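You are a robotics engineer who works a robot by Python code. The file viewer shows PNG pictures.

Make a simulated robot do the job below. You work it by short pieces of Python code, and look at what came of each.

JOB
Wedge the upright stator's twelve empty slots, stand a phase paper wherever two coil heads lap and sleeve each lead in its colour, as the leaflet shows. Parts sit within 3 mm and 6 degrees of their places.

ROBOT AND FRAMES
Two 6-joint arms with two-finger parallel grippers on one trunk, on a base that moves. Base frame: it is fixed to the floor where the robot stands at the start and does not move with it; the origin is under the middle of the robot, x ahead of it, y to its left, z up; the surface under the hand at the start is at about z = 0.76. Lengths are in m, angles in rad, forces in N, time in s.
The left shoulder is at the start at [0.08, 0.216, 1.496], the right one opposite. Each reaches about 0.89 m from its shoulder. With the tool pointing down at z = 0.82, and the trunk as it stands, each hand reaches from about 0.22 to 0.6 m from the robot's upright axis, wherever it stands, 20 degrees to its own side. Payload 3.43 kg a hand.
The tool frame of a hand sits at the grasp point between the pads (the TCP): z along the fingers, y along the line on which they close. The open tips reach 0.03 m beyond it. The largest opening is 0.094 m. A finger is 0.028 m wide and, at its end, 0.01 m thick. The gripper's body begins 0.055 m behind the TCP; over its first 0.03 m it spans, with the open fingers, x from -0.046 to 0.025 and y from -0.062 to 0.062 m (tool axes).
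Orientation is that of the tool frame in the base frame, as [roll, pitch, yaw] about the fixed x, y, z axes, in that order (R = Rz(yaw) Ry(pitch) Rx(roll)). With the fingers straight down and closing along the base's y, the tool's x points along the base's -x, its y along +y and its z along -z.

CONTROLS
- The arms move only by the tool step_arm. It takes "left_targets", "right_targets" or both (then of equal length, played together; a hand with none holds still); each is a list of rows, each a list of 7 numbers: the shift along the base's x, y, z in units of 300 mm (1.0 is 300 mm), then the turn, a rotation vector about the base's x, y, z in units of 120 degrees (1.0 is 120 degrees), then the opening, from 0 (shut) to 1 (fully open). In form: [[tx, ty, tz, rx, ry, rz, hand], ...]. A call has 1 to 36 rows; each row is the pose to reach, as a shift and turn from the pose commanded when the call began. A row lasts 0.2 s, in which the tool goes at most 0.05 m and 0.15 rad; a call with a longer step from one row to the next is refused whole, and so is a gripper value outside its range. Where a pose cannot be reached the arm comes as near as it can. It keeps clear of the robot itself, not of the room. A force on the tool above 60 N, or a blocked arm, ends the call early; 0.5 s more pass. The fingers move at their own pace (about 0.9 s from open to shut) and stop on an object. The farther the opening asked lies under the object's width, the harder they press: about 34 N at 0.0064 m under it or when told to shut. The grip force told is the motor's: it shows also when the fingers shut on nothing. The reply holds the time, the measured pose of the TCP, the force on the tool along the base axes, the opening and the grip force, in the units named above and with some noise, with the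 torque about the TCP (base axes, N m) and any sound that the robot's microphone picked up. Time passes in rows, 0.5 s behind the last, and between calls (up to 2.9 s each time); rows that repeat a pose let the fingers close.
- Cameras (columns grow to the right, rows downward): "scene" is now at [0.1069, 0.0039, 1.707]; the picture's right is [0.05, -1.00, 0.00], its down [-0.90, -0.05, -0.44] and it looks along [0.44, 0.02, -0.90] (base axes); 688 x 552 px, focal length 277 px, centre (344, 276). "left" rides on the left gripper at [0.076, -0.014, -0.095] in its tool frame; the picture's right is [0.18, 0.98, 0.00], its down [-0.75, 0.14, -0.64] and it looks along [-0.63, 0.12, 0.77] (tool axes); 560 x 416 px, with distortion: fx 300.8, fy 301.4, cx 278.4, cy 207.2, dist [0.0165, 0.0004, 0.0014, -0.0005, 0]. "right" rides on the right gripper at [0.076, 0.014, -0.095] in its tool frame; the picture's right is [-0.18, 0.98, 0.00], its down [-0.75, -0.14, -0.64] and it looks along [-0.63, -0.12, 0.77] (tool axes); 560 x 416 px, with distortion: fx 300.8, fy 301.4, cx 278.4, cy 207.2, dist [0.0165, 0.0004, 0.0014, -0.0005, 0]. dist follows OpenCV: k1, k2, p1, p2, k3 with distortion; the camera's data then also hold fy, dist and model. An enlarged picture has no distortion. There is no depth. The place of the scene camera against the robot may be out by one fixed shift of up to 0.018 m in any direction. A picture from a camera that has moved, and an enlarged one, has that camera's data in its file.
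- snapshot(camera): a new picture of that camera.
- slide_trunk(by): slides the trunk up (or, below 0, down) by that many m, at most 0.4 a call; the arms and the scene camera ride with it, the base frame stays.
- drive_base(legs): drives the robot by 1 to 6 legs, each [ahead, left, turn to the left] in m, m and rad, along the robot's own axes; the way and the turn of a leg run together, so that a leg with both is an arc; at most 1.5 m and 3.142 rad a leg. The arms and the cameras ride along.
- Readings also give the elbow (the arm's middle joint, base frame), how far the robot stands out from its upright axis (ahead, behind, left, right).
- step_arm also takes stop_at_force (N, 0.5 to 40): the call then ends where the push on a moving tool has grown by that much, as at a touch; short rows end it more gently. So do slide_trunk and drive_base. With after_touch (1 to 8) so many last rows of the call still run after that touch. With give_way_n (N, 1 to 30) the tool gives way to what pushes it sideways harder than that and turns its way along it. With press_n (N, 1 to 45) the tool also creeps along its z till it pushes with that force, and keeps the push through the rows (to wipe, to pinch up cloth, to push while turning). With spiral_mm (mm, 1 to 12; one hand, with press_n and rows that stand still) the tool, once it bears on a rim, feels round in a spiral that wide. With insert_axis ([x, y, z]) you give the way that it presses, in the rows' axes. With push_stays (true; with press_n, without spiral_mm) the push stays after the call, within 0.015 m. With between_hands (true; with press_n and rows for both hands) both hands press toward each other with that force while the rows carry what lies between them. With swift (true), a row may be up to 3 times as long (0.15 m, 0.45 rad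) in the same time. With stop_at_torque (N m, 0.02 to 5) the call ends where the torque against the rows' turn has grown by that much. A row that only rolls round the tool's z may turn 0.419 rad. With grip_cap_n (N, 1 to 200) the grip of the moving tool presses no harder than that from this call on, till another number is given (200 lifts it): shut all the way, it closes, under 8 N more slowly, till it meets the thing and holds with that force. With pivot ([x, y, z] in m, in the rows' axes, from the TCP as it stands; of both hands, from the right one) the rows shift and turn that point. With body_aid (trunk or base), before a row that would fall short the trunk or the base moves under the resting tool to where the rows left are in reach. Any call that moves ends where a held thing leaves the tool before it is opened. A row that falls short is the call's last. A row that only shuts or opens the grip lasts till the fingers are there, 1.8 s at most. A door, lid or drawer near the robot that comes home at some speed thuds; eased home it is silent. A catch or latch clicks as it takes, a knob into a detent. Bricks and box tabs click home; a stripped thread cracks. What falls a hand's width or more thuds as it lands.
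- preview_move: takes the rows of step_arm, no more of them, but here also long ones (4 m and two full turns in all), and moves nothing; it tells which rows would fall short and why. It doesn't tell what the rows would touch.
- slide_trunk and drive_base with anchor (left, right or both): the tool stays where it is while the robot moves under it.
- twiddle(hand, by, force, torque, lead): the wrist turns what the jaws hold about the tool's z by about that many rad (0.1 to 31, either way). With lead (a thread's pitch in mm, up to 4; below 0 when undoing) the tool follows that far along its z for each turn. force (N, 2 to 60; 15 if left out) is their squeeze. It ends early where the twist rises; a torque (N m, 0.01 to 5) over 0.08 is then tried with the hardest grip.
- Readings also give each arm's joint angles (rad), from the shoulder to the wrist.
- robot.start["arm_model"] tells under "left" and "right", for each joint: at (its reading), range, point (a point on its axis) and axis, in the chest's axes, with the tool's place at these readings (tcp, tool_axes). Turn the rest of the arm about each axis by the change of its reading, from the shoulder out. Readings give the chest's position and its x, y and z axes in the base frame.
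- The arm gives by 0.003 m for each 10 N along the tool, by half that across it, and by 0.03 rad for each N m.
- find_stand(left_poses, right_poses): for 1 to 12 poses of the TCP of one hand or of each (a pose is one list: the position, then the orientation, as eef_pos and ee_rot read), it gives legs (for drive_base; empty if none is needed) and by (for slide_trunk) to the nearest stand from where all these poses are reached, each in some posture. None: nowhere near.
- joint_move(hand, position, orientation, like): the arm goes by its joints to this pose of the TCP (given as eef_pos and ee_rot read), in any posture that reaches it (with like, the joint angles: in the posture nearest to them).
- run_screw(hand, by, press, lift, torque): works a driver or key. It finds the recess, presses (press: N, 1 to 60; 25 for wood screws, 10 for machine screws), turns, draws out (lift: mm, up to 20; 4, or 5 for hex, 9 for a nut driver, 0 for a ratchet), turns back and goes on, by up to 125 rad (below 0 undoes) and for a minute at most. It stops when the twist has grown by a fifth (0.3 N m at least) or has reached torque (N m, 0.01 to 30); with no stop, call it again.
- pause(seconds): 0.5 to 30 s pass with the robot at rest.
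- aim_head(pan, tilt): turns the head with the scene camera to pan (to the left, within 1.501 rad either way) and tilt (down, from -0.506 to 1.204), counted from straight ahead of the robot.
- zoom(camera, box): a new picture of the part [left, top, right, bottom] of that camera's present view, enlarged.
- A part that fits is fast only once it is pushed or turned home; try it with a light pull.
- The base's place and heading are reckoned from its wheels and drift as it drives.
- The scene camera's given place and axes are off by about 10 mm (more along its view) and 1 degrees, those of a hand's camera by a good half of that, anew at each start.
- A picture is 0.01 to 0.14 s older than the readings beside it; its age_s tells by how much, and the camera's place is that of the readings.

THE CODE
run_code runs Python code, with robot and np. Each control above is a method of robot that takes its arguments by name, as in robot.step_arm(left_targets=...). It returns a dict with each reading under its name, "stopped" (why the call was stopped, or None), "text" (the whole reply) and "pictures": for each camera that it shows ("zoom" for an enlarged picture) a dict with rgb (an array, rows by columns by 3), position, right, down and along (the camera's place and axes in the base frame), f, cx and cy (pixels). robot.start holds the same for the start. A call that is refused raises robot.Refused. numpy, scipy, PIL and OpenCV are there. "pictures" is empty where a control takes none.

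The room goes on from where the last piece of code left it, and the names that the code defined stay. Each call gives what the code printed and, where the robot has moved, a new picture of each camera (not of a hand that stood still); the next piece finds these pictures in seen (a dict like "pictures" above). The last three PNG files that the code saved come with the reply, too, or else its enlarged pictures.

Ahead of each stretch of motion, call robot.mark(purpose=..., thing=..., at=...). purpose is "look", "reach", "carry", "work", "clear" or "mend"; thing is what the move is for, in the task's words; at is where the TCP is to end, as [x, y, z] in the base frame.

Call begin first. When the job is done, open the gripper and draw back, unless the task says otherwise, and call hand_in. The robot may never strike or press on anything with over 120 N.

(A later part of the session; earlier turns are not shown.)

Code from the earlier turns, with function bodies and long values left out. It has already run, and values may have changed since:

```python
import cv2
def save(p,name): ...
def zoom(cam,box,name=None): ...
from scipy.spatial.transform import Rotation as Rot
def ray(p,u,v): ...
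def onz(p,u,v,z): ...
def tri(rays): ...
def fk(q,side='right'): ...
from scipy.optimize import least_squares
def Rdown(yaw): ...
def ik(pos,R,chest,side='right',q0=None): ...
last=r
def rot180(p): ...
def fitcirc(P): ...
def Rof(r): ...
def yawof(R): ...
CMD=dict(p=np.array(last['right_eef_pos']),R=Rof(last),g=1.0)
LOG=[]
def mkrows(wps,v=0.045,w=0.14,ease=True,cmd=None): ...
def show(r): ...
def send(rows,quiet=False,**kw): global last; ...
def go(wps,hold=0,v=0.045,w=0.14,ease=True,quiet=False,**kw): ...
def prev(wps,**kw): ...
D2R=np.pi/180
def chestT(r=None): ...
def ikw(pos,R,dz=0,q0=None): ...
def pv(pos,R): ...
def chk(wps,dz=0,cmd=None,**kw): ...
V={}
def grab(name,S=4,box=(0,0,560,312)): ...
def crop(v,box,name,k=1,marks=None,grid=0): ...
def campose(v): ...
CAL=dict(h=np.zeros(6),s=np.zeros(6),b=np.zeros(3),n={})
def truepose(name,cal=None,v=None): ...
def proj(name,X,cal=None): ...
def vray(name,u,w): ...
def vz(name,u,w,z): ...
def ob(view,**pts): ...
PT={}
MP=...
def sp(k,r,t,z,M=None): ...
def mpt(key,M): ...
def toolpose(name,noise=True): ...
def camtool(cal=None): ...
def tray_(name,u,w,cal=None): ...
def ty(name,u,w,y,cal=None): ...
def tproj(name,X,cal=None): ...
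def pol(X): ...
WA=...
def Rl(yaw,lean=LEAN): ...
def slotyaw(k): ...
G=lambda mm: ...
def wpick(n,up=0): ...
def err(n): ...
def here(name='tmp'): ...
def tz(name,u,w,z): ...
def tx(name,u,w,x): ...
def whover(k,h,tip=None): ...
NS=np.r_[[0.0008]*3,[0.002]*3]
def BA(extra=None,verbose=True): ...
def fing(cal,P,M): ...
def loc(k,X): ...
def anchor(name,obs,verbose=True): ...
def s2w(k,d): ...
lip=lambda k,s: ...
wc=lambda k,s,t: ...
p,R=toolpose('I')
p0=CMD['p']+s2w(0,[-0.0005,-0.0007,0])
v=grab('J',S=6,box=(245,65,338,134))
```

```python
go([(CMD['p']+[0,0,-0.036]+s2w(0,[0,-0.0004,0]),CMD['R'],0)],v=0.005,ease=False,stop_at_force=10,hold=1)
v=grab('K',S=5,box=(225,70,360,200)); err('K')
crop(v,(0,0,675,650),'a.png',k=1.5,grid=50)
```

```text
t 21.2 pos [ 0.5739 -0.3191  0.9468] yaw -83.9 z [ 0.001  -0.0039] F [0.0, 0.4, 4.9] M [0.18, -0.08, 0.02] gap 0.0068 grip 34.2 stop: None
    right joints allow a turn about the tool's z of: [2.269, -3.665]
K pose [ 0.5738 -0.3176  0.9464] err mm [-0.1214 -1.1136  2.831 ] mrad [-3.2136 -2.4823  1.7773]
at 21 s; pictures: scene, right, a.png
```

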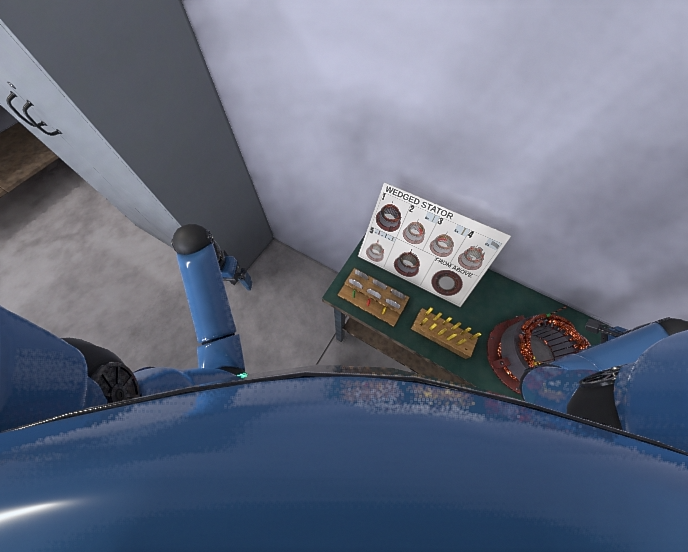

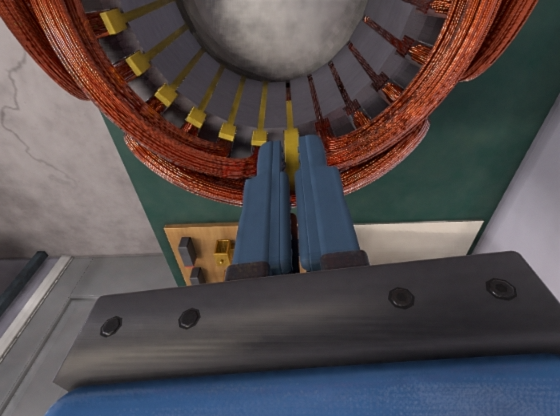

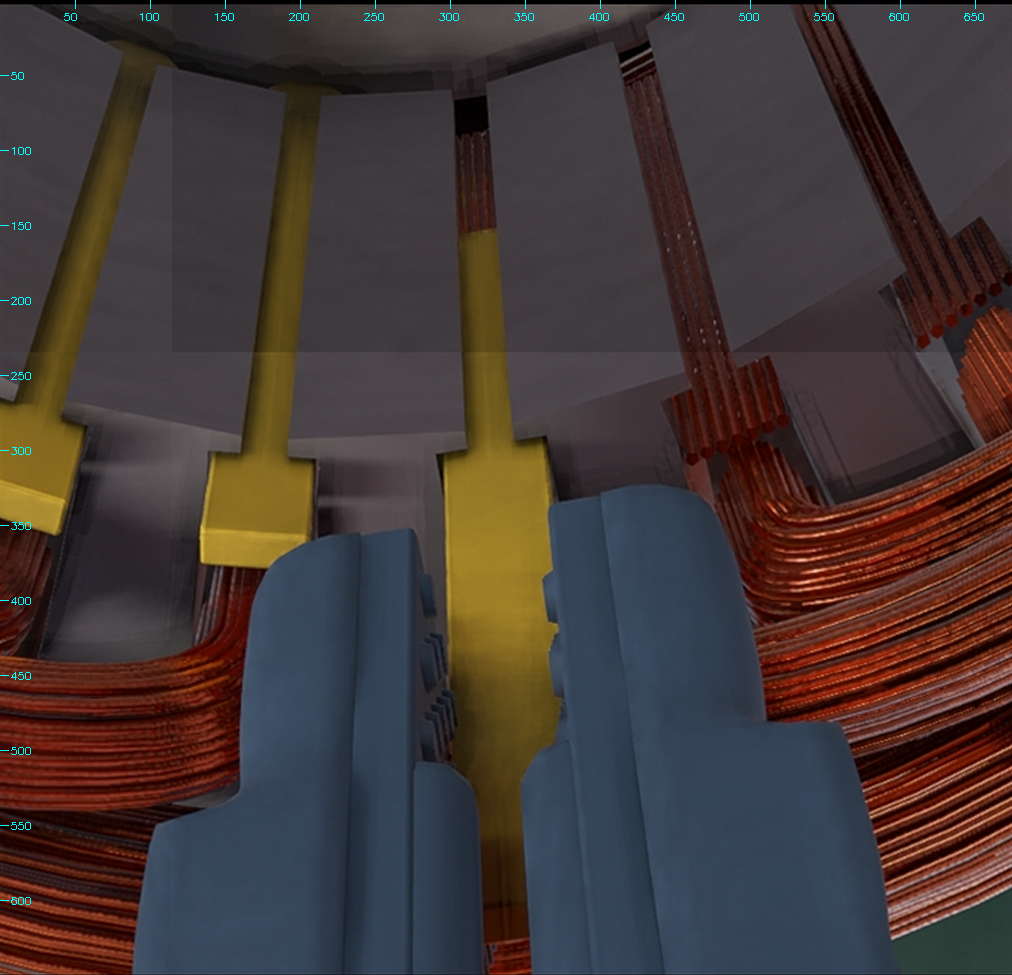

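```python
robot.mark(purpose='clear',thing='wedge',at=[float(x) for x in CMD['p']+[0,0,0.03]])
rows=mkrows([(CMD['p']+[0,0,0.002],CMD['R'],G(14))],ease=False)
rows+=[[0,0,0.016/0.3,0,0,0,G(14)],[0,0,0.031/0.3,0,0,0,G(14)]]
rows=[rows[0]]+rows
send(rows)
v=grab('L',S=5,box=(225,50,360,200)); err('L')
crop(v,(0,0,675,750),'a.png',k=1.5,grid=50)
```

```text
t 22.4 pos [ 0.5746 -0.3188  0.975 ] yaw -83.9 z [ 0.0051 -0.0045] F [0.1, 0.7, 0.0] M [-0.01, -0.02, -0.02] gap 0.0136 grip 0.1 stop: None
    right joints allow a turn about the tool's z of: [2.269, -3.665]
L pose [ 0.5741 -0.3168  0.9759] err mm [ 0.2648 -0.3006  1.3594] mrad [-5.2634 -7.48    0.6344]
at 22 s; pictures: scene, right, a.png
```

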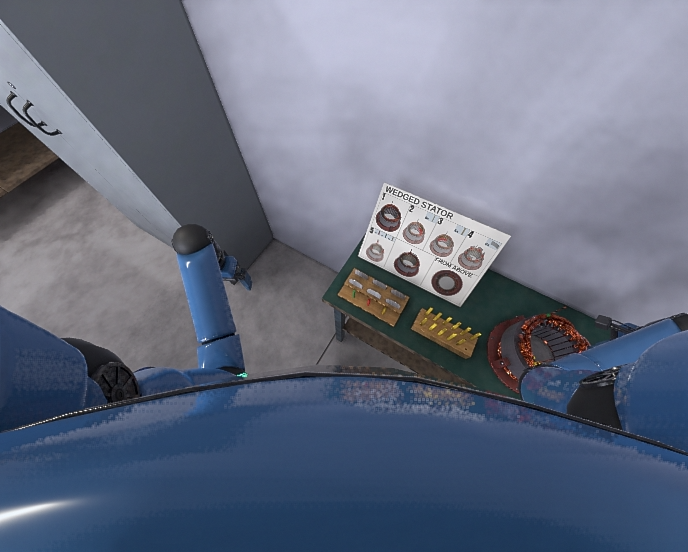

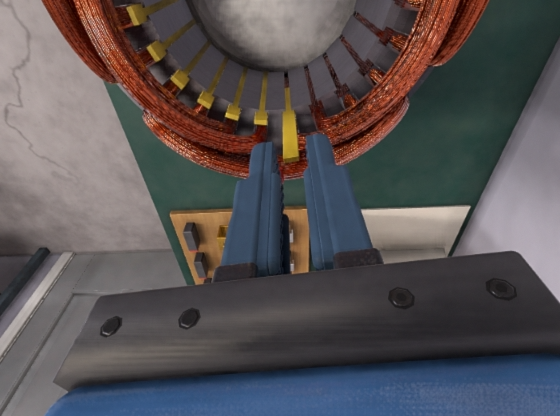

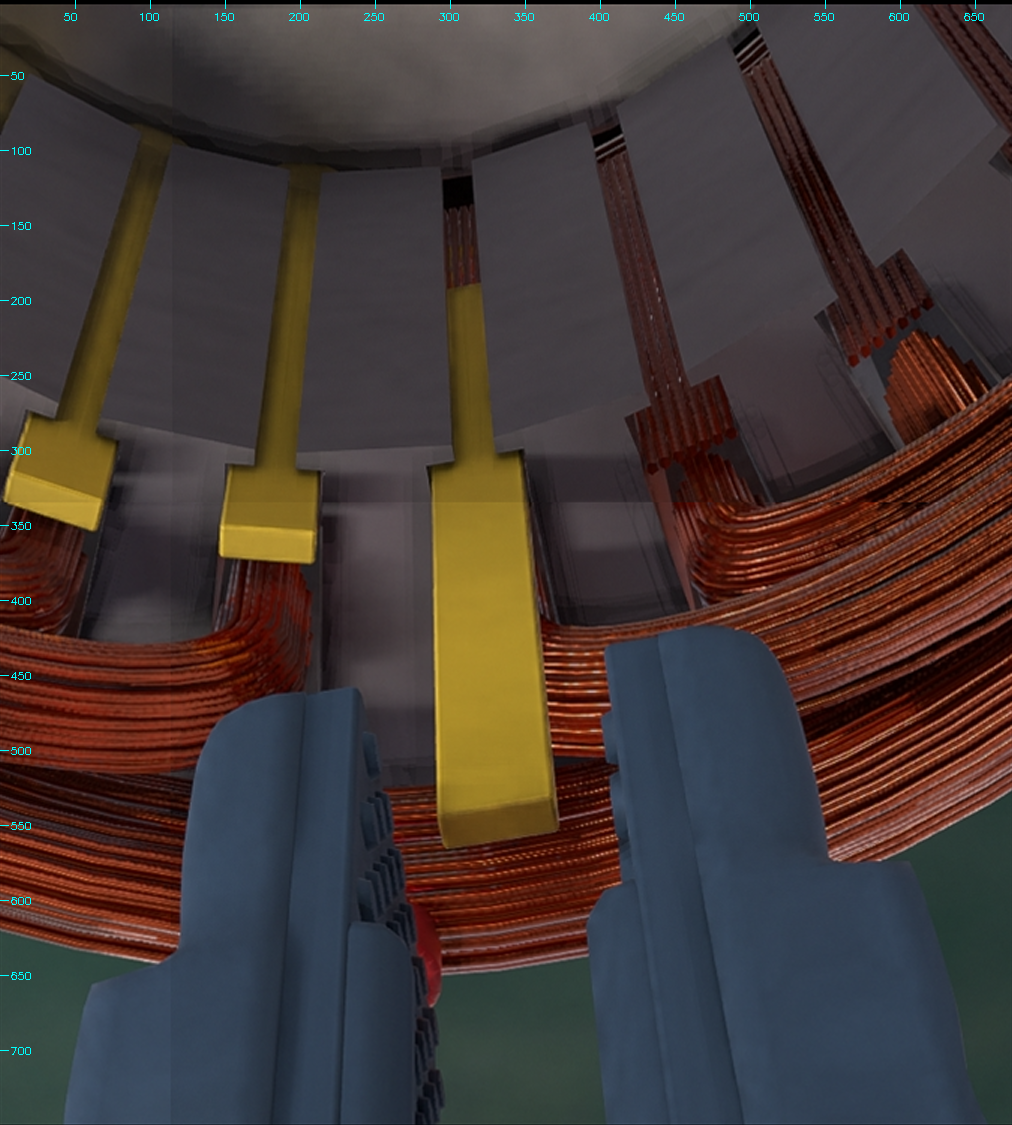

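```python
PC=np.array([-0.008,0,0.03]); OFF=np.array([0.0003,-0.0015,0.001])
def wpush(k,z):
    R=Rl(slotyaw(k)); return sp(k,0.0669,0,z)-R@PC-OFF,R
p1,R=wpush(0,0.944); p2,_=wpush(0,0.8975)
prev([(p1,R,0),(p2,R,0)])
robot.mark(purpose='work',thing='wedge',at=[float(x) for x in p2])
go([(p1,R,0)],w=0.09,ease=False)
go([(p2,R,0)],v=0.005,ease=False,stop_at_force=20,hold=1)
v=grab('M',S=5,box=(190,20,400,190)); err('M')
crop(v,(0,0,1050,850),'a.png',k=1,grid=50,marks=[proj('M',lip(k,s))[0] for k in (22,23,0,1,2) for s in (-1,1)])
```

```text
4 every row is in reach
t 23.6 pos [ 0.5742 -0.3032  0.971 ] yaw -84.0 z [ 0.0285 -0.2574] F [-0.2, 0.5, -0.1] M [-0.01, 0.01, -0.01] gap 0.0001 grip 26.2 stop: None
    right joints allow a turn about the tool's z of: [2.094, -3.84]
t 26.0 pos [ 0.573 -0.303  0.928] yaw -84.1 z [ 0.0319 -0.2658] F [0.3, 2.6, 7.0] M [-0.08, -0.02, 0.02] gap 0.0001 grip 26.5 stop: None
    right joints allow a turn about the tool's z of: [2.094, -3.84]
M pose [ 0.5747 -0.3014  0.9287] err mm [ 2.4647 -1.144   5.3278] mrad [-7.2093 -7.8003  1.6178]
at 26 s; pictures: scene, right, a.png
```

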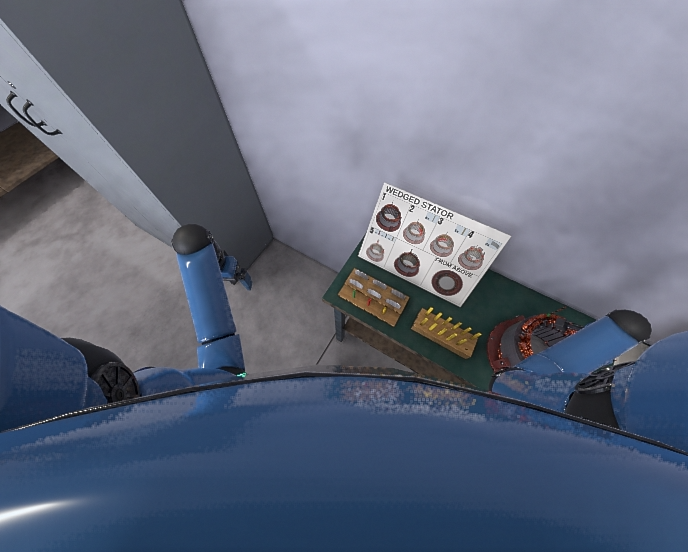

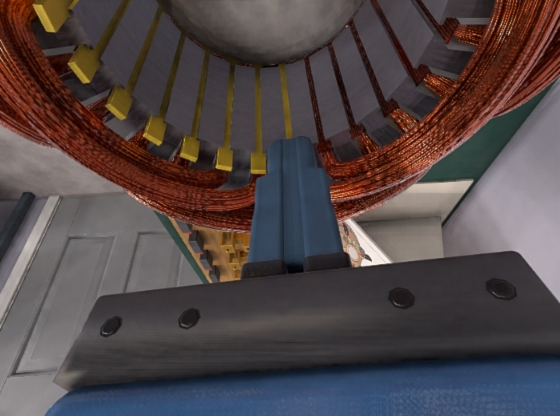

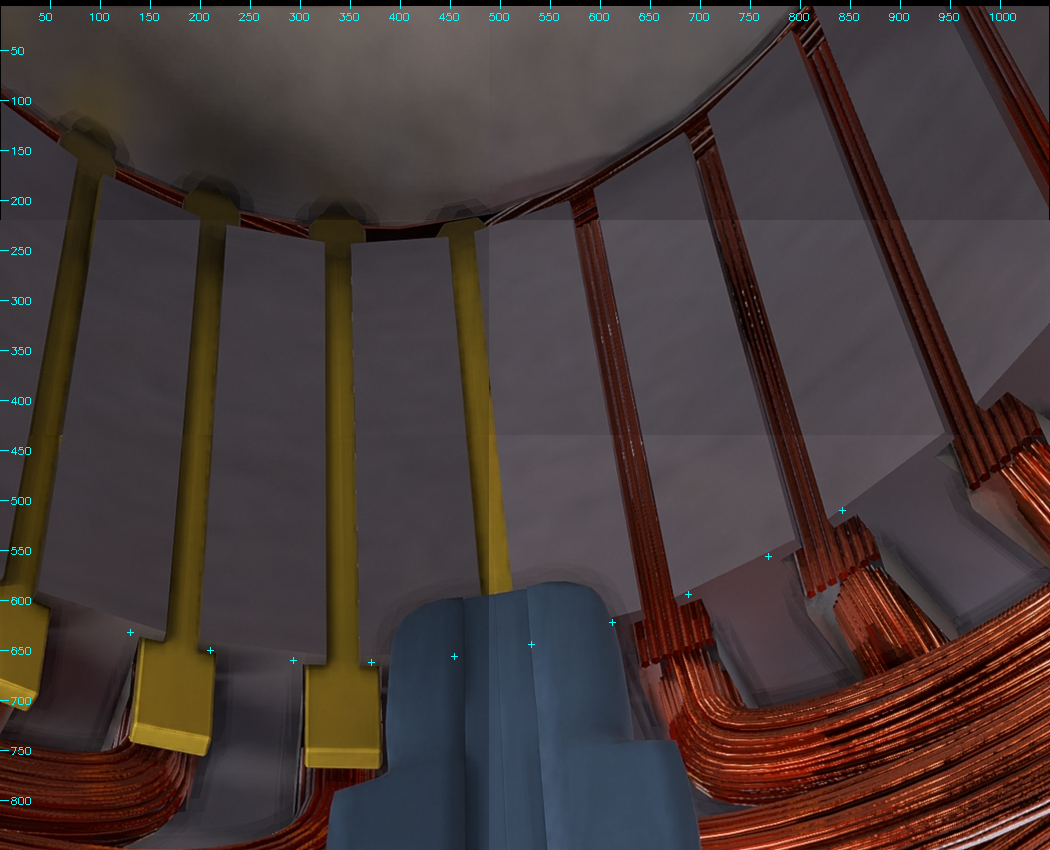

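```python
from scipy.ndimage import map_coordinates, gaussian_filter
def chroma(v):
    a=cv2.GaussianBlur(v['rgb'].astype(np.float32),(0,0),0.8); s=a.sum(2)+30
    return (a[...,0]-a[...,2])/s, (a[...,2]-a[...,0])/s>0.07
def edgeset(name):
    o,_=truepose(name); E=[]
    for k in range(24):
        c=loc(k,o)
        if c[0]>0.055 or abs(c[1])>1.1*(MP['rb']-c[0]): continue
        for s in (-1,1):
            r=MP['rb'] if s*c[1]>MP['wm']/2 else MP['rl']
            for z in np.arange(0.008,0.07,0.01):
                E.append((sp(k,r,s*MP['wm']/2,MP['zc']-z),sp(k,r,s*MP['wm']/2,MP['zc']-z-0.008),sp(k,r,0,MP['zc']-z-0.004),0))
            E.append((sp(k,MP['rl'],s*(MP['wm']/2+0.0004),MP['zc']),sp(k,MP['rl'],s*(MP['wg']/2-0.0008),MP['zc']),sp(k,MP['rl']+0.002,s*0.003,MP['zc']),1))
    return E
def auto(name,verbose=True,draw=None):
    v=V[name]; ch,blue=chroma(v); blue=cv2.dilate(blue.astype(np.uint8),np.ones((9,9),np.uint8))>0; blue|=v['rgb'].sum(2)==0
    H,W=ch.shape; CAL['n'][name]=np.zeros(6); E=edgeset(name)
    A=np.array([e[0] for e in E]);B=np.array([e[1] for e in E]);C=np.array([e[2] for e in E]);ty_=np.array([e[3] for e in E])
    def geo():
        a=proj(name,A);b=proj(name,B);c=proj(name,C); t=b-a; n=np.c_[-t[:,1],t[:,0]]; n/=np.linalg.norm(n,axis=1)[:,None]; n*=np.sign(((c-(a+b)/2)*n).sum(1))[:,None]; return a,b,n
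    sm=lambda im,P: map_coordinates(im,[P[...,1],P[...,0]],order=1,mode='constant',cval=0)
    a,b,n=geo(); m=(a+b)/2; ok=(m[:,0]>30)&(m[:,0]<W-30)&(m[:,1]>30)&(m[:,1]<H-30); chs=gaussian_filter(np.clip(ch,0,0.3),1.5); best=(-1,0,0)
    wgt=np.where(ty_==1,4,1)[ok]
    for dx in range(-40,41,2):
        for dy in range(-40,41,2):
            mm=m[ok]+[dx,dy]; sc=((sm(chs,mm+4*n[ok])-sm(chs,mm-4*n[ok]))*wgt).sum()
            if sc>best[0]: best=(sc,dx,dy)
    sh=np.array(best[1:],float)
    for it,rng in enumerate([8,6,4,4]):
        a,b,n=geo()
        if it==0: a=a+sh;b=b+sh
        ds=np.arange(-rng-3,rng+3.01,0.5); ts=np.linspace(0,1,7)
        P=a[:,None,None,:]+(b-a)[:,None,None,:]*ts[None,:,None,None]+n[:,None,None,:]*ds[None,None,:,None]
        inside=(P[...,0].min((1,2))>1)&(P[...,0].max((1,2))<W-2)&(P[...,1].min((1,2))>1)&(P[...,1].max((1,2))<H-2)
        pr=sm(np.clip(ch,0,0.3),P).mean(1); bl=sm(blue.astype(np.float32),P).max((1,2))
        g=pr[:,4:]-pr[:,:-4]; dg=ds[2:-2]; j=np.clip(g.argmax(1),2,len(dg)-3); ii=np.arange(len(g))
        w5=np.stack([np.clip(g[ii,j+q],0,None)**2 for q in (-2,-1,0,1,2)],1); d=dg[j]+(w5*np.array([-1,-.5,0,.5,1])).sum(1)/(w5.sum(1)+1e-12)
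        good=inside&(bl<0.1)&(g[ii,j]>0.035)&(pr[:,:3].mean(1)<0.12)
        Q=(a+b)/2+n*d[:,None]; M=(A+B)[good]/2; sg=np.where(ty_[good]==1,0.7,1.3)
        def f(e):
            CAL['n'][name]=e; return np.r_[((proj(name,M)-Q[good])*n[good]).sum(1)/sg,e/NS]
        s=least_squares(f,CAL['n'][name].copy(),loss='cauchy',f_scale=1.5,x_scale=0.001); CAL['n'][name]=s.x
    res=s.fun[:-6]*sg
    if verbose: print(name,'auto n',good.sum(),(ty_[good]==1).sum(),'med res %.2f'%np.median(np.abs(res)),'corr',np.round(s.x*1000,1))
    return np.median(np.abs(res)),good.sum(),(ty_[good]==1).sum()
for nm in 'GHI':
    e=CAL['n'][nm].copy(); p,R=toolpose(nm); print(loc(0,p),loc(0,p+R@[0.0016,0,0.1115])); auto(nm); p,R=toolpose(nm); print(loc(0,p),loc(0,p+R@[0.0016,0,0.1115])); CAL['n'][nm]=e
for nm in 'JKLM':
    auto(nm); p,R=toolpose(nm); print(loc(0,p),'cmd',loc(0,V[nm]['cp']),'PC',loc(0,p+R@PC),Rot.from_matrix(R@V[nm]['cR'].T).as_rotvec())
def onplane(name,uv,k,r):
    o,d=vray(name,*uv); a=loc(k,o); b=loc(k,o+d)-a; return a+b*(r-a[0])/b[0]
print(onplane('M',(337,214),23,0.0675),onplane('M',(461,218),0,0.0675),onplane('M',(213,193),22,0.0675))
crop(V['M'],(170,170,520,270),'a.png',k=4,grid=20)
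```

```text
[ 0.0709 -0.0032  0.1134] [ 0.0696 -0.003   0.0018]
G auto n 130 19 med res 0.10 corr [ 0.4  0.2 -0.2 -0.2 -0.4 -1.6]
[ 0.0707 -0.0032  0.1135] [ 0.0694 -0.0029  0.002 ]
[ 0.0708 -0.0014  0.1117] [ 0.0697 -0.0019  0.0002]
H auto n 43 6 med res 0.06 corr [-1.4 -0.4  0.1 -0.2 -0.6 -0.1]
[ 0.0707 -0.0014  0.1117] [ 0.0696 -0.0018  0.0002]
[0.0693 0.0008 0.1119] [0.0682 0.0011 0.0004]
I auto n 47 7 med res 0.08 corr [ 0.1 -0.6 -0.  -0.4 -0.8 -0.1]
[0.0693 0.0009 0.1118] [0.0682 0.0012 0.0003]
J auto n 53 7 med res 0.11 corr [-0.6 -0.4 -1.4 -0.9  0.  -0. ]
[0.0688 0.0006 0.0982] cmd [0.0662 0.0002 0.098 ] PC [0.077  0.0006 0.0683] [-0.0051 -0.0017  0.0017]
K auto n 72 9 med res 0.11 corr [ 0.7 -1.1  0.2 -1.  -1.5  0.7]
[0.0685 0.0002 0.065 ] cmd [ 0.0662 -0.0002  0.062 ] PC [0.0766 0.0004 0.035 ] [-0.0042 -0.004   0.0025]
L auto n 79 10 med res 0.10 corr [ 0.6 -0.8 -0.3 -0.8 -1.2  1.1]
[0.0674 0.0006 0.0941] cmd [ 0.0662 -0.0002  0.093 ] PC [0.0756 0.0008 0.0641] [-0.0061 -0.0087  0.0017]
M auto n 109 10 med res 0.41 corr [-1.1 -0.1 -1.  -0.6  0.2  0. ]
[0.0513 0.0011 0.0462] cmd [ 0.0499 -0.0001  0.0418] PC [0.067  0.0013 0.0194] [-0.0078 -0.0076  0.0017]
[ 0.0675  0.     -0.0921] [ 0.0675  0.0001 -0.0886] [ 0.0675 -0.0001 -0.0916]
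at 26 s; pictures: a.png
```

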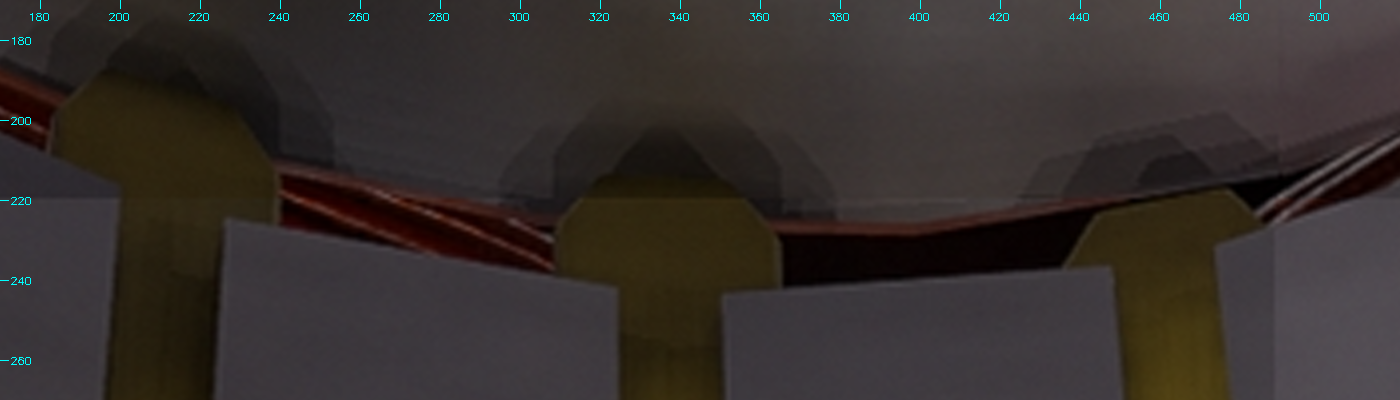

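```python
print(onplane('M',(461,220.5),0,0.0675))
go([(CMD['p']+[0,0,-0.010],CMD['R'],0)],v=0.002,ease=False,stop_at_force=7)
v=grab('N',S=5,box=(190,20,400,190)); err('N'); auto('N'); p,R=toolpose('N'); print('PC',loc(0,p+R@PC))
crop(v,(170,170,570,310),'a.png',k=4,grid=20)
```

```text
[ 0.0675  0.0001 -0.088 ]
t 27.8 pos [ 0.5733 -0.3034  0.924 ] yaw -84.1 z [ 0.0317 -0.2639] F [0.5, 0.3, 2.9] M [-0.04, -0.04, 0.03] gap 0.0001 grip 26.8 stop: stopped in row 5 (right hand): the force on the tool changed by as much as was asked; the commanded pose now lies on the row's line, as far along as the tool got
    right joints allow a turn about the tool's z of: [2.094, -3.84] | heard: snap | stopped in row 5 (right hand): the force on the tool changed by as much as was asked; the commanded pose now lies on the row's line, as far along as the tool got
N pose [ 0.5733 -0.3017  0.9224] err mm [-0.0202  1.7288 -1.5745] mrad [-5.0321 -6.0623  1.135 ]
N auto n 111 10 med res 0.43 corr [ 0.2  0.1  0.7 -0.6 -0.5  0.1]
PC [0.067  0.0012 0.0147]
at 28 s; pictures: scene, right, a.png
```

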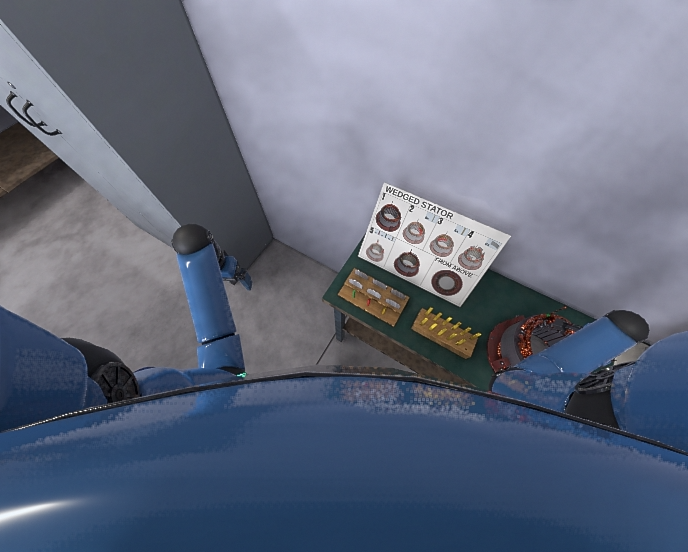

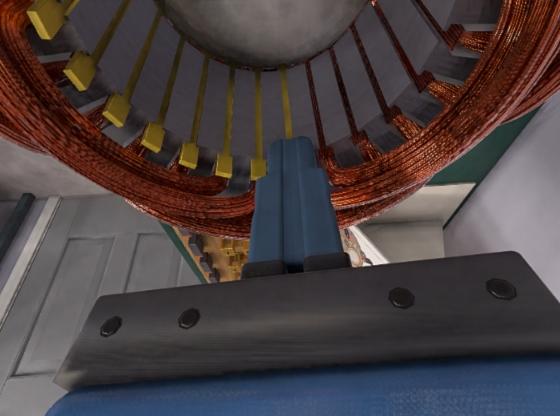

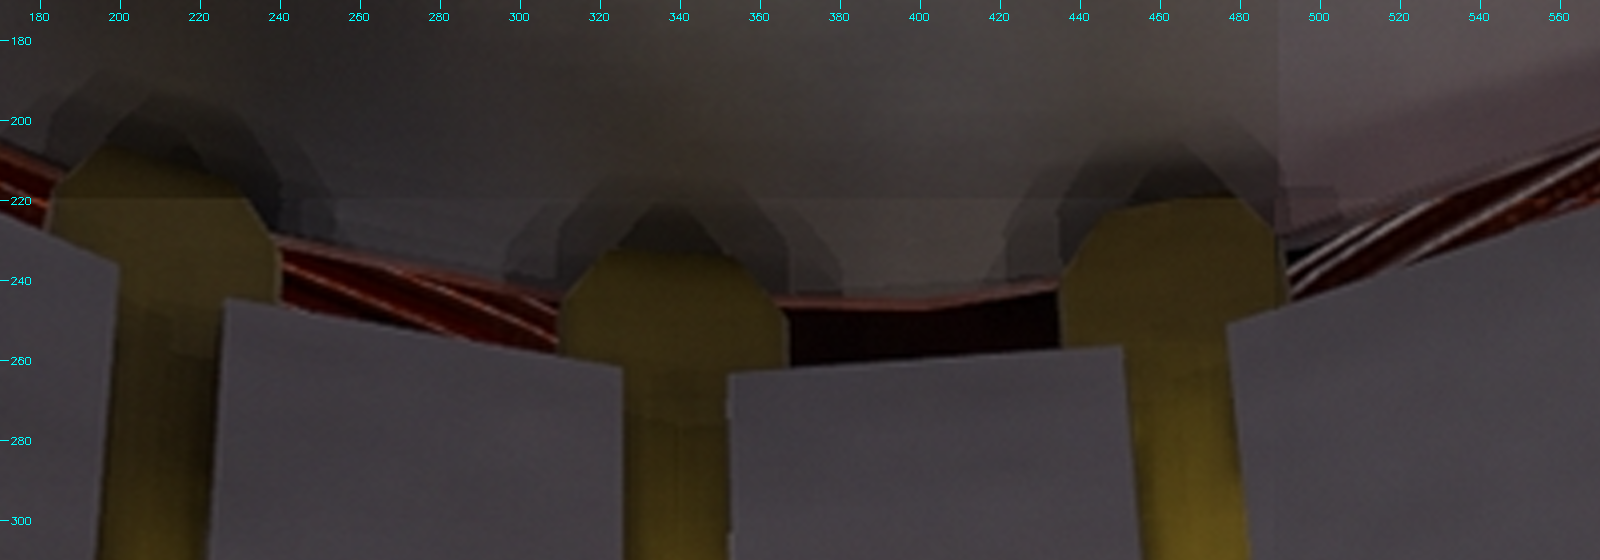

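```python
CMD['p']=np.r_[V['M']['cp'][:2],0.9232]
def send(rows,quiet=False,**kw):
    global last
    rows=[[float(x) for x in row] for row in rows]
    r=robot.step_arm(right_targets=rows,**kw); last=r
    e=np.array(rows[-1]); m=np.array(r['right_eef_pos'])
    if r['stopped']:
        import re
        mm=re.search(r'row (\d+)',r['stopped']); i=int(mm.group(1))-1 if mm else len(rows)-1
        e=np.array(rows[i]); a=CMD['p']+(np.array(rows[i-1][:3])*0.3 if i>0 else 0); b=CMD['p']+e[:3]*0.3; d=b-a; n=np.linalg.norm(d)
        if n<1e-6: d=b-CMD['p']; n=np.linalg.norm(d)
        d=d/max(n,1e-9); CMD['p']=b+d*min(0,(m-OFFXY-b)@d)
    else: CMD['p']=CMD['p']+e[:3]*0.3
    CMD['R']=Rot.from_rotvec(e[3:6]*2*np.pi/3).as_matrix()@CMD['R']; CMD['g']=e[6]
    LOG.append((dict(CMD),{k:v for k,v in r.items() if k!='pictures'}))
    if not quiet: show(r)
    return r
OFFXY=np.array([0.0003,-0.0015,0])
def show(r):
    R=Rof(r)
    ex=[l for l in r['text'].split('\n') if not l.startswith(('clock','left_','right_','trunk travel','robot x','stands out','chest','head pan','right joints allow','stopped'))]
    print('t',r['clock'],'pos',np.array(r['right_eef_pos']),'e',np.round((np.array(r['right_eef_pos'])-CMD['p'])*1000,1),'F',r['right_force'],'M',r['right_moment'],'gap',r['right_finger_gap'],'grip',r['right_grasp_force'],'stop:',(r['stopped'] or '')[:75],' | '.join(ex))
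def yellow(v):
    a=cv2.GaussianBlur(v['rgb'].astype(np.float32),(0,0),0.7); R_,G_,B_=a[...,0],a[...,1],a[...,2]
    return ((G_-B_)/(R_+10)>0.33)&(G_/(R_+1)>0.68)&(R_>50)
def run_at(mask,u,w,maxd=60):
    row=mask[int(round(w))]; idx=np.where(row)[0]
    if len(idx)==0: return None
    j=idx[np.argmin(np.abs(idx-u))]
    if abs(j-u)>maxd: return None
    l=j;r=j
    while l>0 and row[l-1]: l-=1
    while r<len(row)-1 and row[r+1]: r+=1
    return l-0.5,r+0.5
def findtip(name,zt):
    v=V[name]; m=yellow(v); m=cv2.morphologyEx(m.astype(np.uint8),cv2.MORPH_OPEN,np.ones((3,3),np.uint8))>0
    g=tproj(name,[0.0016,0,zt])[0]; C=[];Wd=[]
    for w in np.arange(g[1]+60,g[1]+170,5):
        if w>=m.shape[0]-2: break
        r=run_at(m,g[0]+(w-g[1])*0.06,w)
        if r and 55<r[1]-r[0]<100: C.append(((r[0]+r[1])/2,round(w))); Wd.append(r[1]-r[0])
    C=np.array(C); k=np.polyfit(C[:,1],C[:,0],1); keep=np.abs(np.polyval(k,C[:,1])-C[:,0])<1.2; k=np.polyfit(C[keep,1],C[keep,0],1)
    ends=[]
    for du in range(-10,11,2):
        w=int(g[1]+60)
        while w>0 and m[w-1,int(round(np.polyval(k,w)+du))]: w-=1
        ends.append(w-0.5+du*0.17)
    w=np.median(ends); return np.polyval(k,w),w
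for nm in 'GHI': print(findtip(nm,0.1115))
for nm in 'GHIJKLM':
    p,R=toolpose(nm); print(nm,(p-V[nm]['cp'])*1000,Rot.from_matrix(R@V[nm]['cR'].T).as_rotvec()*1000)
def findy(name,z=0.05):
    m=yellow(V[name]); g=tproj(name,[0.002,0,z])[0]; r=run_at(m,*g); a=tz(name,r[0],g[1],z);b=tz(name,r[1],g[1],z); return (a[1]+b[1])/2,b[1]-a[1]
print(findy('E',0.06))
ZW=PT['f0'][2]; WT={k:vz('A',*uv,ZW) for k,uv in WA.items()}; print(WT['n0'],PT['n0'],WT['f0'],PT['f0'])
for i in (-9,-10,-11): print(LOG[i][0]['p'],LOG[i][1]['right_eef_pos'])
```

```text
(np.float64(835.4233879164315), np.float64(484.2))
(np.float64(263.67910784867314), np.float64(214.8))
(np.float64(263.4878577075099), np.float64(214.16))
G [-0.8039 -2.4622 -0.5132] [-2.4064 -2.4136 -0.6366]
H [-1.9567 -3.6333  1.2931] [-4.818   3.8634  0.2354]
I [ 0.1283 -2.6315 -2.0493] [-4.0048 -3.014   1.7893]
J [ 0.596  -2.5642  0.2943] [-5.0523 -1.6583  1.7199]
K [ 0.629  -2.256   3.0533] [-4.227  -3.9801  2.459 ]
L [ 0.8305 -1.0867  1.1026] [-6.0642 -8.6717  1.7189]
M [ 1.3356 -1.2742  4.3401] [-7.7736 -7.631   1.6538]
(np.float64(0.0005322051769705016), np.float64(0.007999153776915943))
[ 0.4774 -0.0574  0.8641] [ 0.4774 -0.0574  0.8643] [ 0.5168 -0.0583  0.8641] [ 0.5167 -0.0584  0.8641]
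[ 0.5721 -0.319   0.9955] [0.571, -0.3219, 0.9952]
[ 0.4785 -0.0578  0.9424] [0.4785, -0.0606, 0.9427]
[ 0.4765 -0.0558  0.8724] [0.4777, -0.058, 0.8721]
at 28 s; pictures: none, as the robot has not moved
```

```python
OFF=np.array([0.0002,-0.0022,0.0005]); OFFXY=np.array([0.0002,-0.0022,0])
GT=np.array([0.0,0,0.0090]); LW=0.1032; RW=Rdown(-1.6*D2R)
def wpick(n,up=0): return WT[n]+[0,0,up]-RW@GT-OFF
def snap(name,box,**kw):
    z=zoom('right',box); V[name]=dict(z,cp=CMD['p'].copy(),cR=CMD['R'].copy()); CAL['n'].pop(name,None); return V[name]
def fl(p): return [float(x) for x in p]
ST={}
def to_pick(n,k_prev):
    y0=slotyaw(k_prev); p=CMD['p']; g=G(20); t=wpick(n)
    wp=[(p+[0,0,0.03],Rl(y0,13*D2R),G(4))]
    if k_prev<8: wp.append((np.array([0.567,-0.21,0.972]),Rl(y0*0.55,3*D2R),G(14)))
    wp+=[(np.array([0.55,-0.13,0.965]),Rdown(y0*0.25),g)]
    if t[1]>-0.02: wp.append((t+[0.004,-0.035,0.062],RW,g))
    wp+=[(t+[0,0,0.033],RW,g),(t,RW,g)]
    assert chk(wp)<0.001
    robot.mark(purpose='reach',thing='wedge',at=fl(t)); r=go(wp)
    assert not r['stopped']
    v=snap('pk',[244,90,337,159]); dy,w=findy('pk',0.055); p,_=toolpose('pk')
    ST.update(n=n,dy=dy,zs=[p[2],r['right_eef_pos'][2]]); print('pick',n,'dy %.1f mm w %.1f'%(dy*1000,w*1000),'z',ST['zs'])
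    assert abs(dy)<0.004 and 0.007<w<0.009
def grasp_carry(k):
    r=go([(CMD['p']+RW@[0,ST['dy'],0],RW,0.0)],hold=1); ST['zs'].append(r['right_eef_pos'][2])
    assert 0.005<r['right_finger_gap']<0.009
    ST['zt']=np.mean(ST['zs'])-ZW+LW; print('zt',ST['zt'])
    R=Rdown(slotyaw(k)); y1=slotyaw(k); h=sp(k,0.0678,0,MP['zc']+0.0045)-R@np.array([0.0012,0,ST['zt']])-OFF; p=CMD['p']; zc_=0.9195+ST['zt']
    wp=[(p+[0,0,0.042],RW,0),(p+[0.008,-0.012,0.10],Rdown(y1*0.1),0),(np.array([0.555,-0.133,zc_]),Rdown(y1*0.45),0)]
    if k<5: wp.append((np.array([0.567,-0.2,zc_]),Rdown(y1*0.7),0)); wp.append((h+s2w(k,[-0.006,0,0.02]),R,0))
    else: wp.append((np.r_[(h+s2w(k,[-0.006,0,0]))[:2],zc_-(0.004 if k<7 else 0.001)],R,0))
    wp+=[(h+s2w(k,[-0.0005,0,0.008]),R,0),(h,R,0)]
    assert chk(wp)<0.001
    robot.mark(purpose='carry',thing='wedge',at=fl(h-[0,0,0.054])); r=go(wp); assert not r['stopped']
    return aim(k)
def aim(k):
    v=grab('hv',S=6,box=(200,50,380,150)); v['rgb']=v['rgb']; CAL['n'].pop('hv',None); q=auto('hv'); p,R=toolpose('hv'); uv=findtip('hv',ST['zt']); T=tz('hv',*uv,ST['zt']); L=loc(k,p+R@T)
    ST['L']=L; ST['T']=T; ST['hz']=p[2]; print('slot',k,'tip in tool',T,'tip in slot',L,'tool-cmd',(p-CMD['p'])*1000,'tilt',Rot.from_matrix(R@CMD['R'].T).as_rotvec()*1000)
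    crop(v,(240,130,880,480),'a.png',k=1.2,marks=[uv]+[proj('hv',lip(k+j,s))[0] for j in (-1,0,1) for s in (-1,1)])
    assert q[0]<0.5 and q[2]>=4
    return L
to_pick('f0',0)
crop(V['pk'],(0,0,560,416),'a.png')
```

```text
rows 14 err 0.0000 j6 min -1.798 j4 min 1.44 j7 -0.16..0.84
t 31.1 pos [ 0.5197 -0.0567  0.8706] e [ 3.1 -0.6 -2. ] F [0.9, 0.3, 0.2] M [0.03, 0.0, 0.0] gap 0.02 grip 0.1 stop:  
pick f0 dy -2.3 mm w 8.2 z [np.float64(0.8720363941666448), 0.8706]
at 31 s; pictures: scene, right, a.png
```

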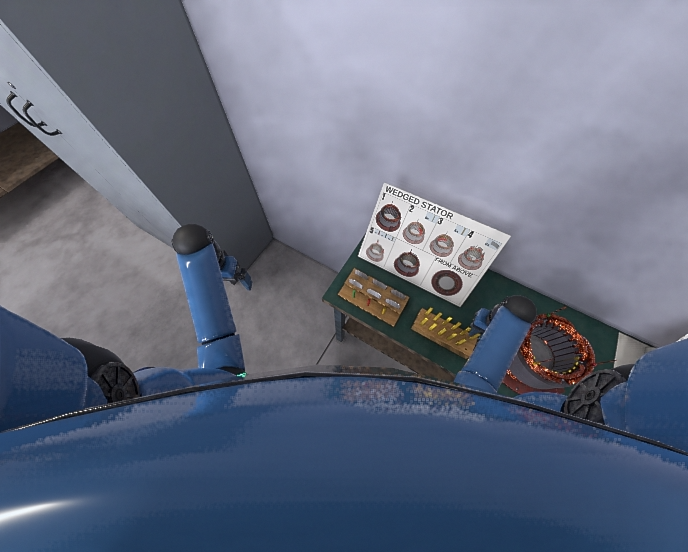

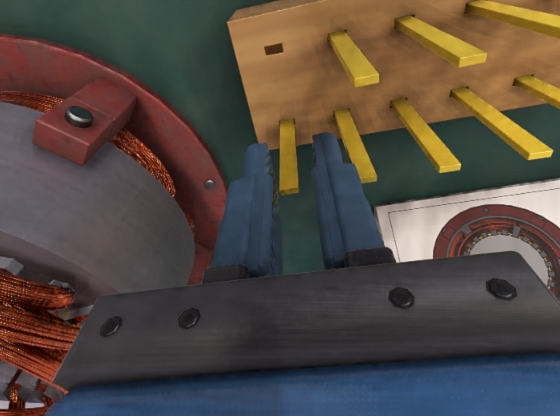

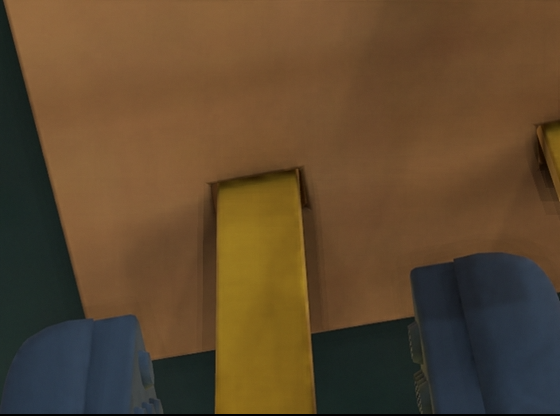

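```python
def grasp_carry(k):
    pc=CMD['p']+RW@[0,ST['dy'],0]
    row=list((pc-CMD['p'])/0.3)+[0,0,0]
    r=send([row+[G(15)],row+[0],row+[0]]); ST['zs'].append(r['right_eef_pos'][2])
    assert 0.005<r['right_finger_gap']<0.009
    ST['zt']=np.mean(ST['zs'])-ZW+LW; print('zt',ST['zt'])
    R=Rdown(slotyaw(k)); y1=slotyaw(k); h=sp(k,0.0678,0,MP['zc']+0.0045)-R@np.array([ST.get('xt',0.0012),0,ST['zt']])-OFF; p=CMD['p']; zc_=0.9195+ST['zt']
    wp=[(p+[0,0,0.042],RW,0),(p+[0.008,-0.012,0.10],Rdown(y1*0.1),0),(np.array([0.555,-0.133,zc_]),Rdown(y1*0.45),0)]
    if k<5: wp.append((np.array([0.567,-0.2,zc_]),Rdown(y1*0.7),0)); wp.append((h+s2w(k,[-0.006,0,0.02]),R,0))
    else: wp.append((np.r_[(h+s2w(k,[-0.006,0,0]))[:2],zc_-(0.004 if k<7 else 0.001)],R,0))
    wp+=[(h+s2w(k,[-0.0005,0,0.008]),R,0),(h,R,0)]
    assert chk(wp)<0.001
    robot.mark(purpose='carry',thing='wedge',at=fl(h-[0,0,0.054])); r=go(wp); assert not r['stopped']
    return aim(k)
ST['xt']=0.003
grasp_carry(1)
```

```text
t 32.2 pos [ 0.5189 -0.058   0.8715] e [ 2.4  0.3 -1.1] F [0.6, 0.0, -0.1] M [-0.01, 0.0, 0.01] gap 0.0072 grip 34.0 stop:  
zt 0.11044930585434191
rows 12 err 0.0000 j6 min -1.995 j4 min 1.35 j7 -0.17..0.52
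t 35.1 pos [ 0.5934 -0.3158  0.9959] e [ 1.1 -1.3 -0.1] F [0.4, 0.3, 1.6] M [0.01, 0.03, 0.0] gap 0.0072 grip 34.1 stop:  
hv auto n 87 13 med res 0.40 corr [ 1.  -1.1  0.4 -1.1 -0.8  1.1]
slot 1 tip in tool [ 0.0024 -0.0003  0.1104] tip in slot [0.0689 0.0023 0.004 ] tool-cmd [ 1.9918 -1.5529 -0.0093] tilt [-1.7418 -7.3855  0.2164]
at 35 s; pictures: scene, right, a.png
```

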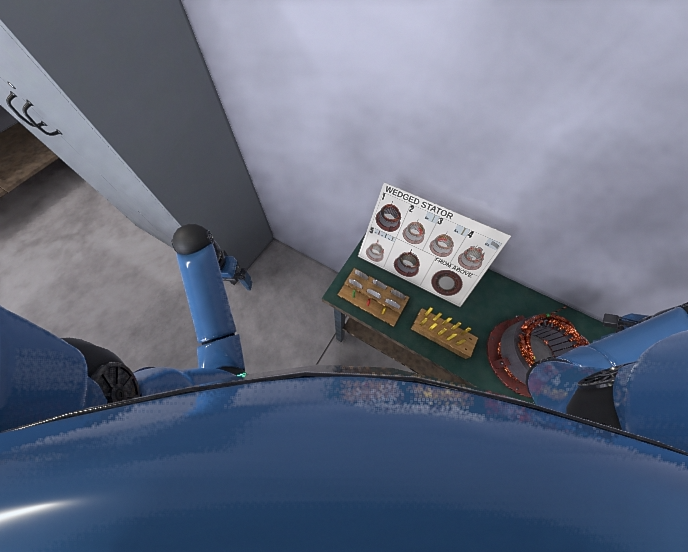

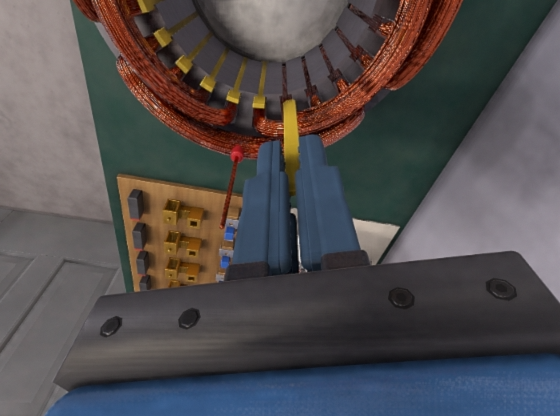

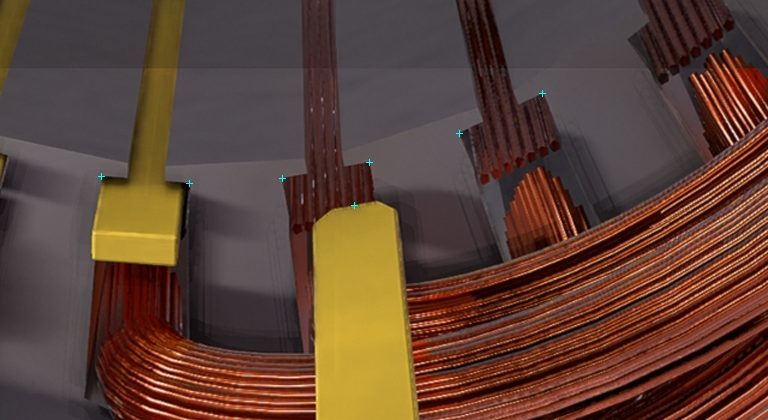

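```python
def insert(k,RF=0.0678):
    L=ST['L']; d=s2w(k,[RF-L[0],-L[1],0]); tot=ST['hz']-0.9455+0.002
    zs=[0.0,0.002,0.005,0.008,0.012]; zs+=list(np.linspace(0.012,tot,int(np.ceil((tot-0.012)/0.005))+1)[1:])
    rows=[list((d-[0,0,z])/0.3)+[0,0,0,0] for z in zs]
    r=send(rows,stop_at_force=9)
    z=r['right_eef_pos'][2]; ok=z<0.953
    if not ok: print('INSERT STOPPED EARLY')
    return ok
insert(1)
```

```text
t 38.6 pos [ 0.5914 -0.3169  0.9463] e [ 1.7 -2.5  0. ] F [1.7, -0.4, 1.4] M [-0.02, -0.05, 0.01] gap 0.0072 grip 34.2 stop: stopped in row 14 (right hand): the force on the tool changed by as much as
at 39 s; pictures: scene, right
```

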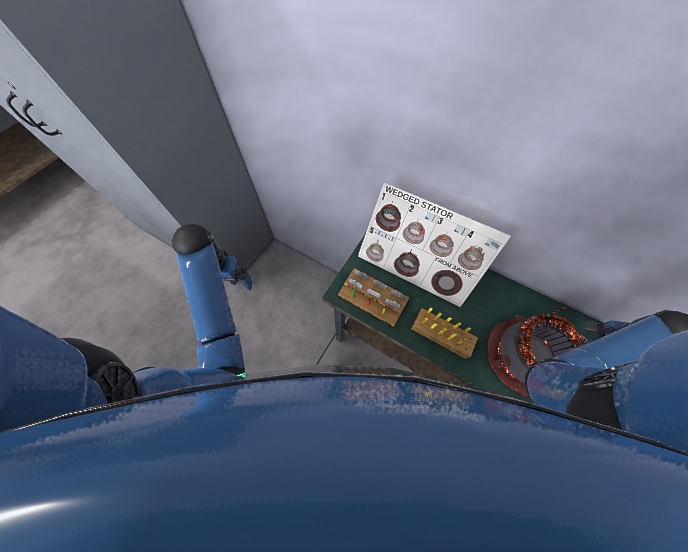

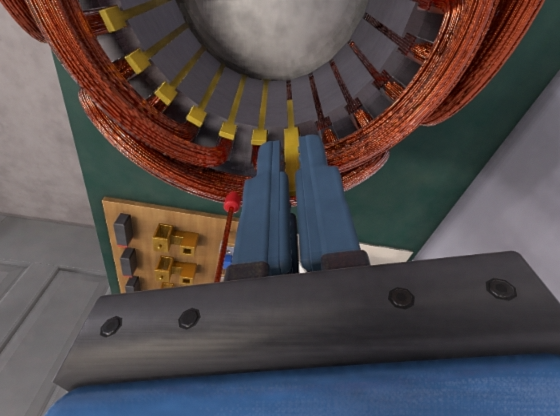

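```python
def wpush(k,z):
    R=Rl(slotyaw(k)); return sp(k,0.0669,0,z)-R@PC-ST.get('offp',OFF),R
def release_push(k):
    # offset of the real pose from the commanded one, as the seated wedge tells it
    R0=CMD['R']; true=sp(k,MP['rw'],0,0)-R0@np.array([ST['T'][0]-0.0012,0,0]); o=true-CMD['p']; o[2]=0.0005
    ST['offp']=np.r_[0.5*o[:2]+0.5*OFF[:2],0.0005]; print('off',o*1000)
    p0=CMD['p'].copy(); g=G(14); p1,R=wpush(k,0.947); p2,_=wpush(k,MP['zc']+0.0147-0.011)
    robot.mark(purpose='work',thing='wedge',at=fl(p2+[0,0,0.008]))
    up=p0+[0,0,0.033]
    rv=Rot.from_matrix(R@R0.T).as_rotvec()/(2*np.pi/3)
    rows=[[0,0,0,0,0,0,g],[0,0,0.012/0.3,0,0,0,g],[0,0,0.03/0.3,0,0,0,g]]
    for f,gg in [(0.3,g),(0.7,0),(1,0)]: rows.append(list((up+(p1-up)*f-p0)/0.3)+list(rv*f)+[gg])
    r=send(rows); assert not r['stopped'] and r['right_finger_gap']<0.002
    r=go([(p2,R,0)],v=0.005,ease=False,stop_at_force=17)
    v=grab('ps',S=5,box=(215,40,360,150)); CAL['n'].pop('ps',None)
    c=crop(v,(0,40,725,400),'b.png',k=1.2)
    return 'snap' in r['text']
print(release_push(1))
```

```text
off [ 2.3009 -1.1351  0.5   ]
t 40.7 pos [ 0.5854 -0.3001  0.9729] e [ 1.1 -3.1 -0.5] F [0.7, -0.3, -0.2] M [0.02, 0.0, 0.01] gap 0.0 grip 26.0 stop:  
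t 44.1 pos [ 0.5859 -0.3002  0.9233] e [ 1.6 -3.2  0. ] F [0.6, 0.4, 3.5] M [-0.05, -0.02, 0.0] gap 0.0 grip 25.8 stop: stopped in row 13 (right hand): the force on the tool changed by as much as heard: snap
True
at 44 s; pictures: scene, right, b.png
```

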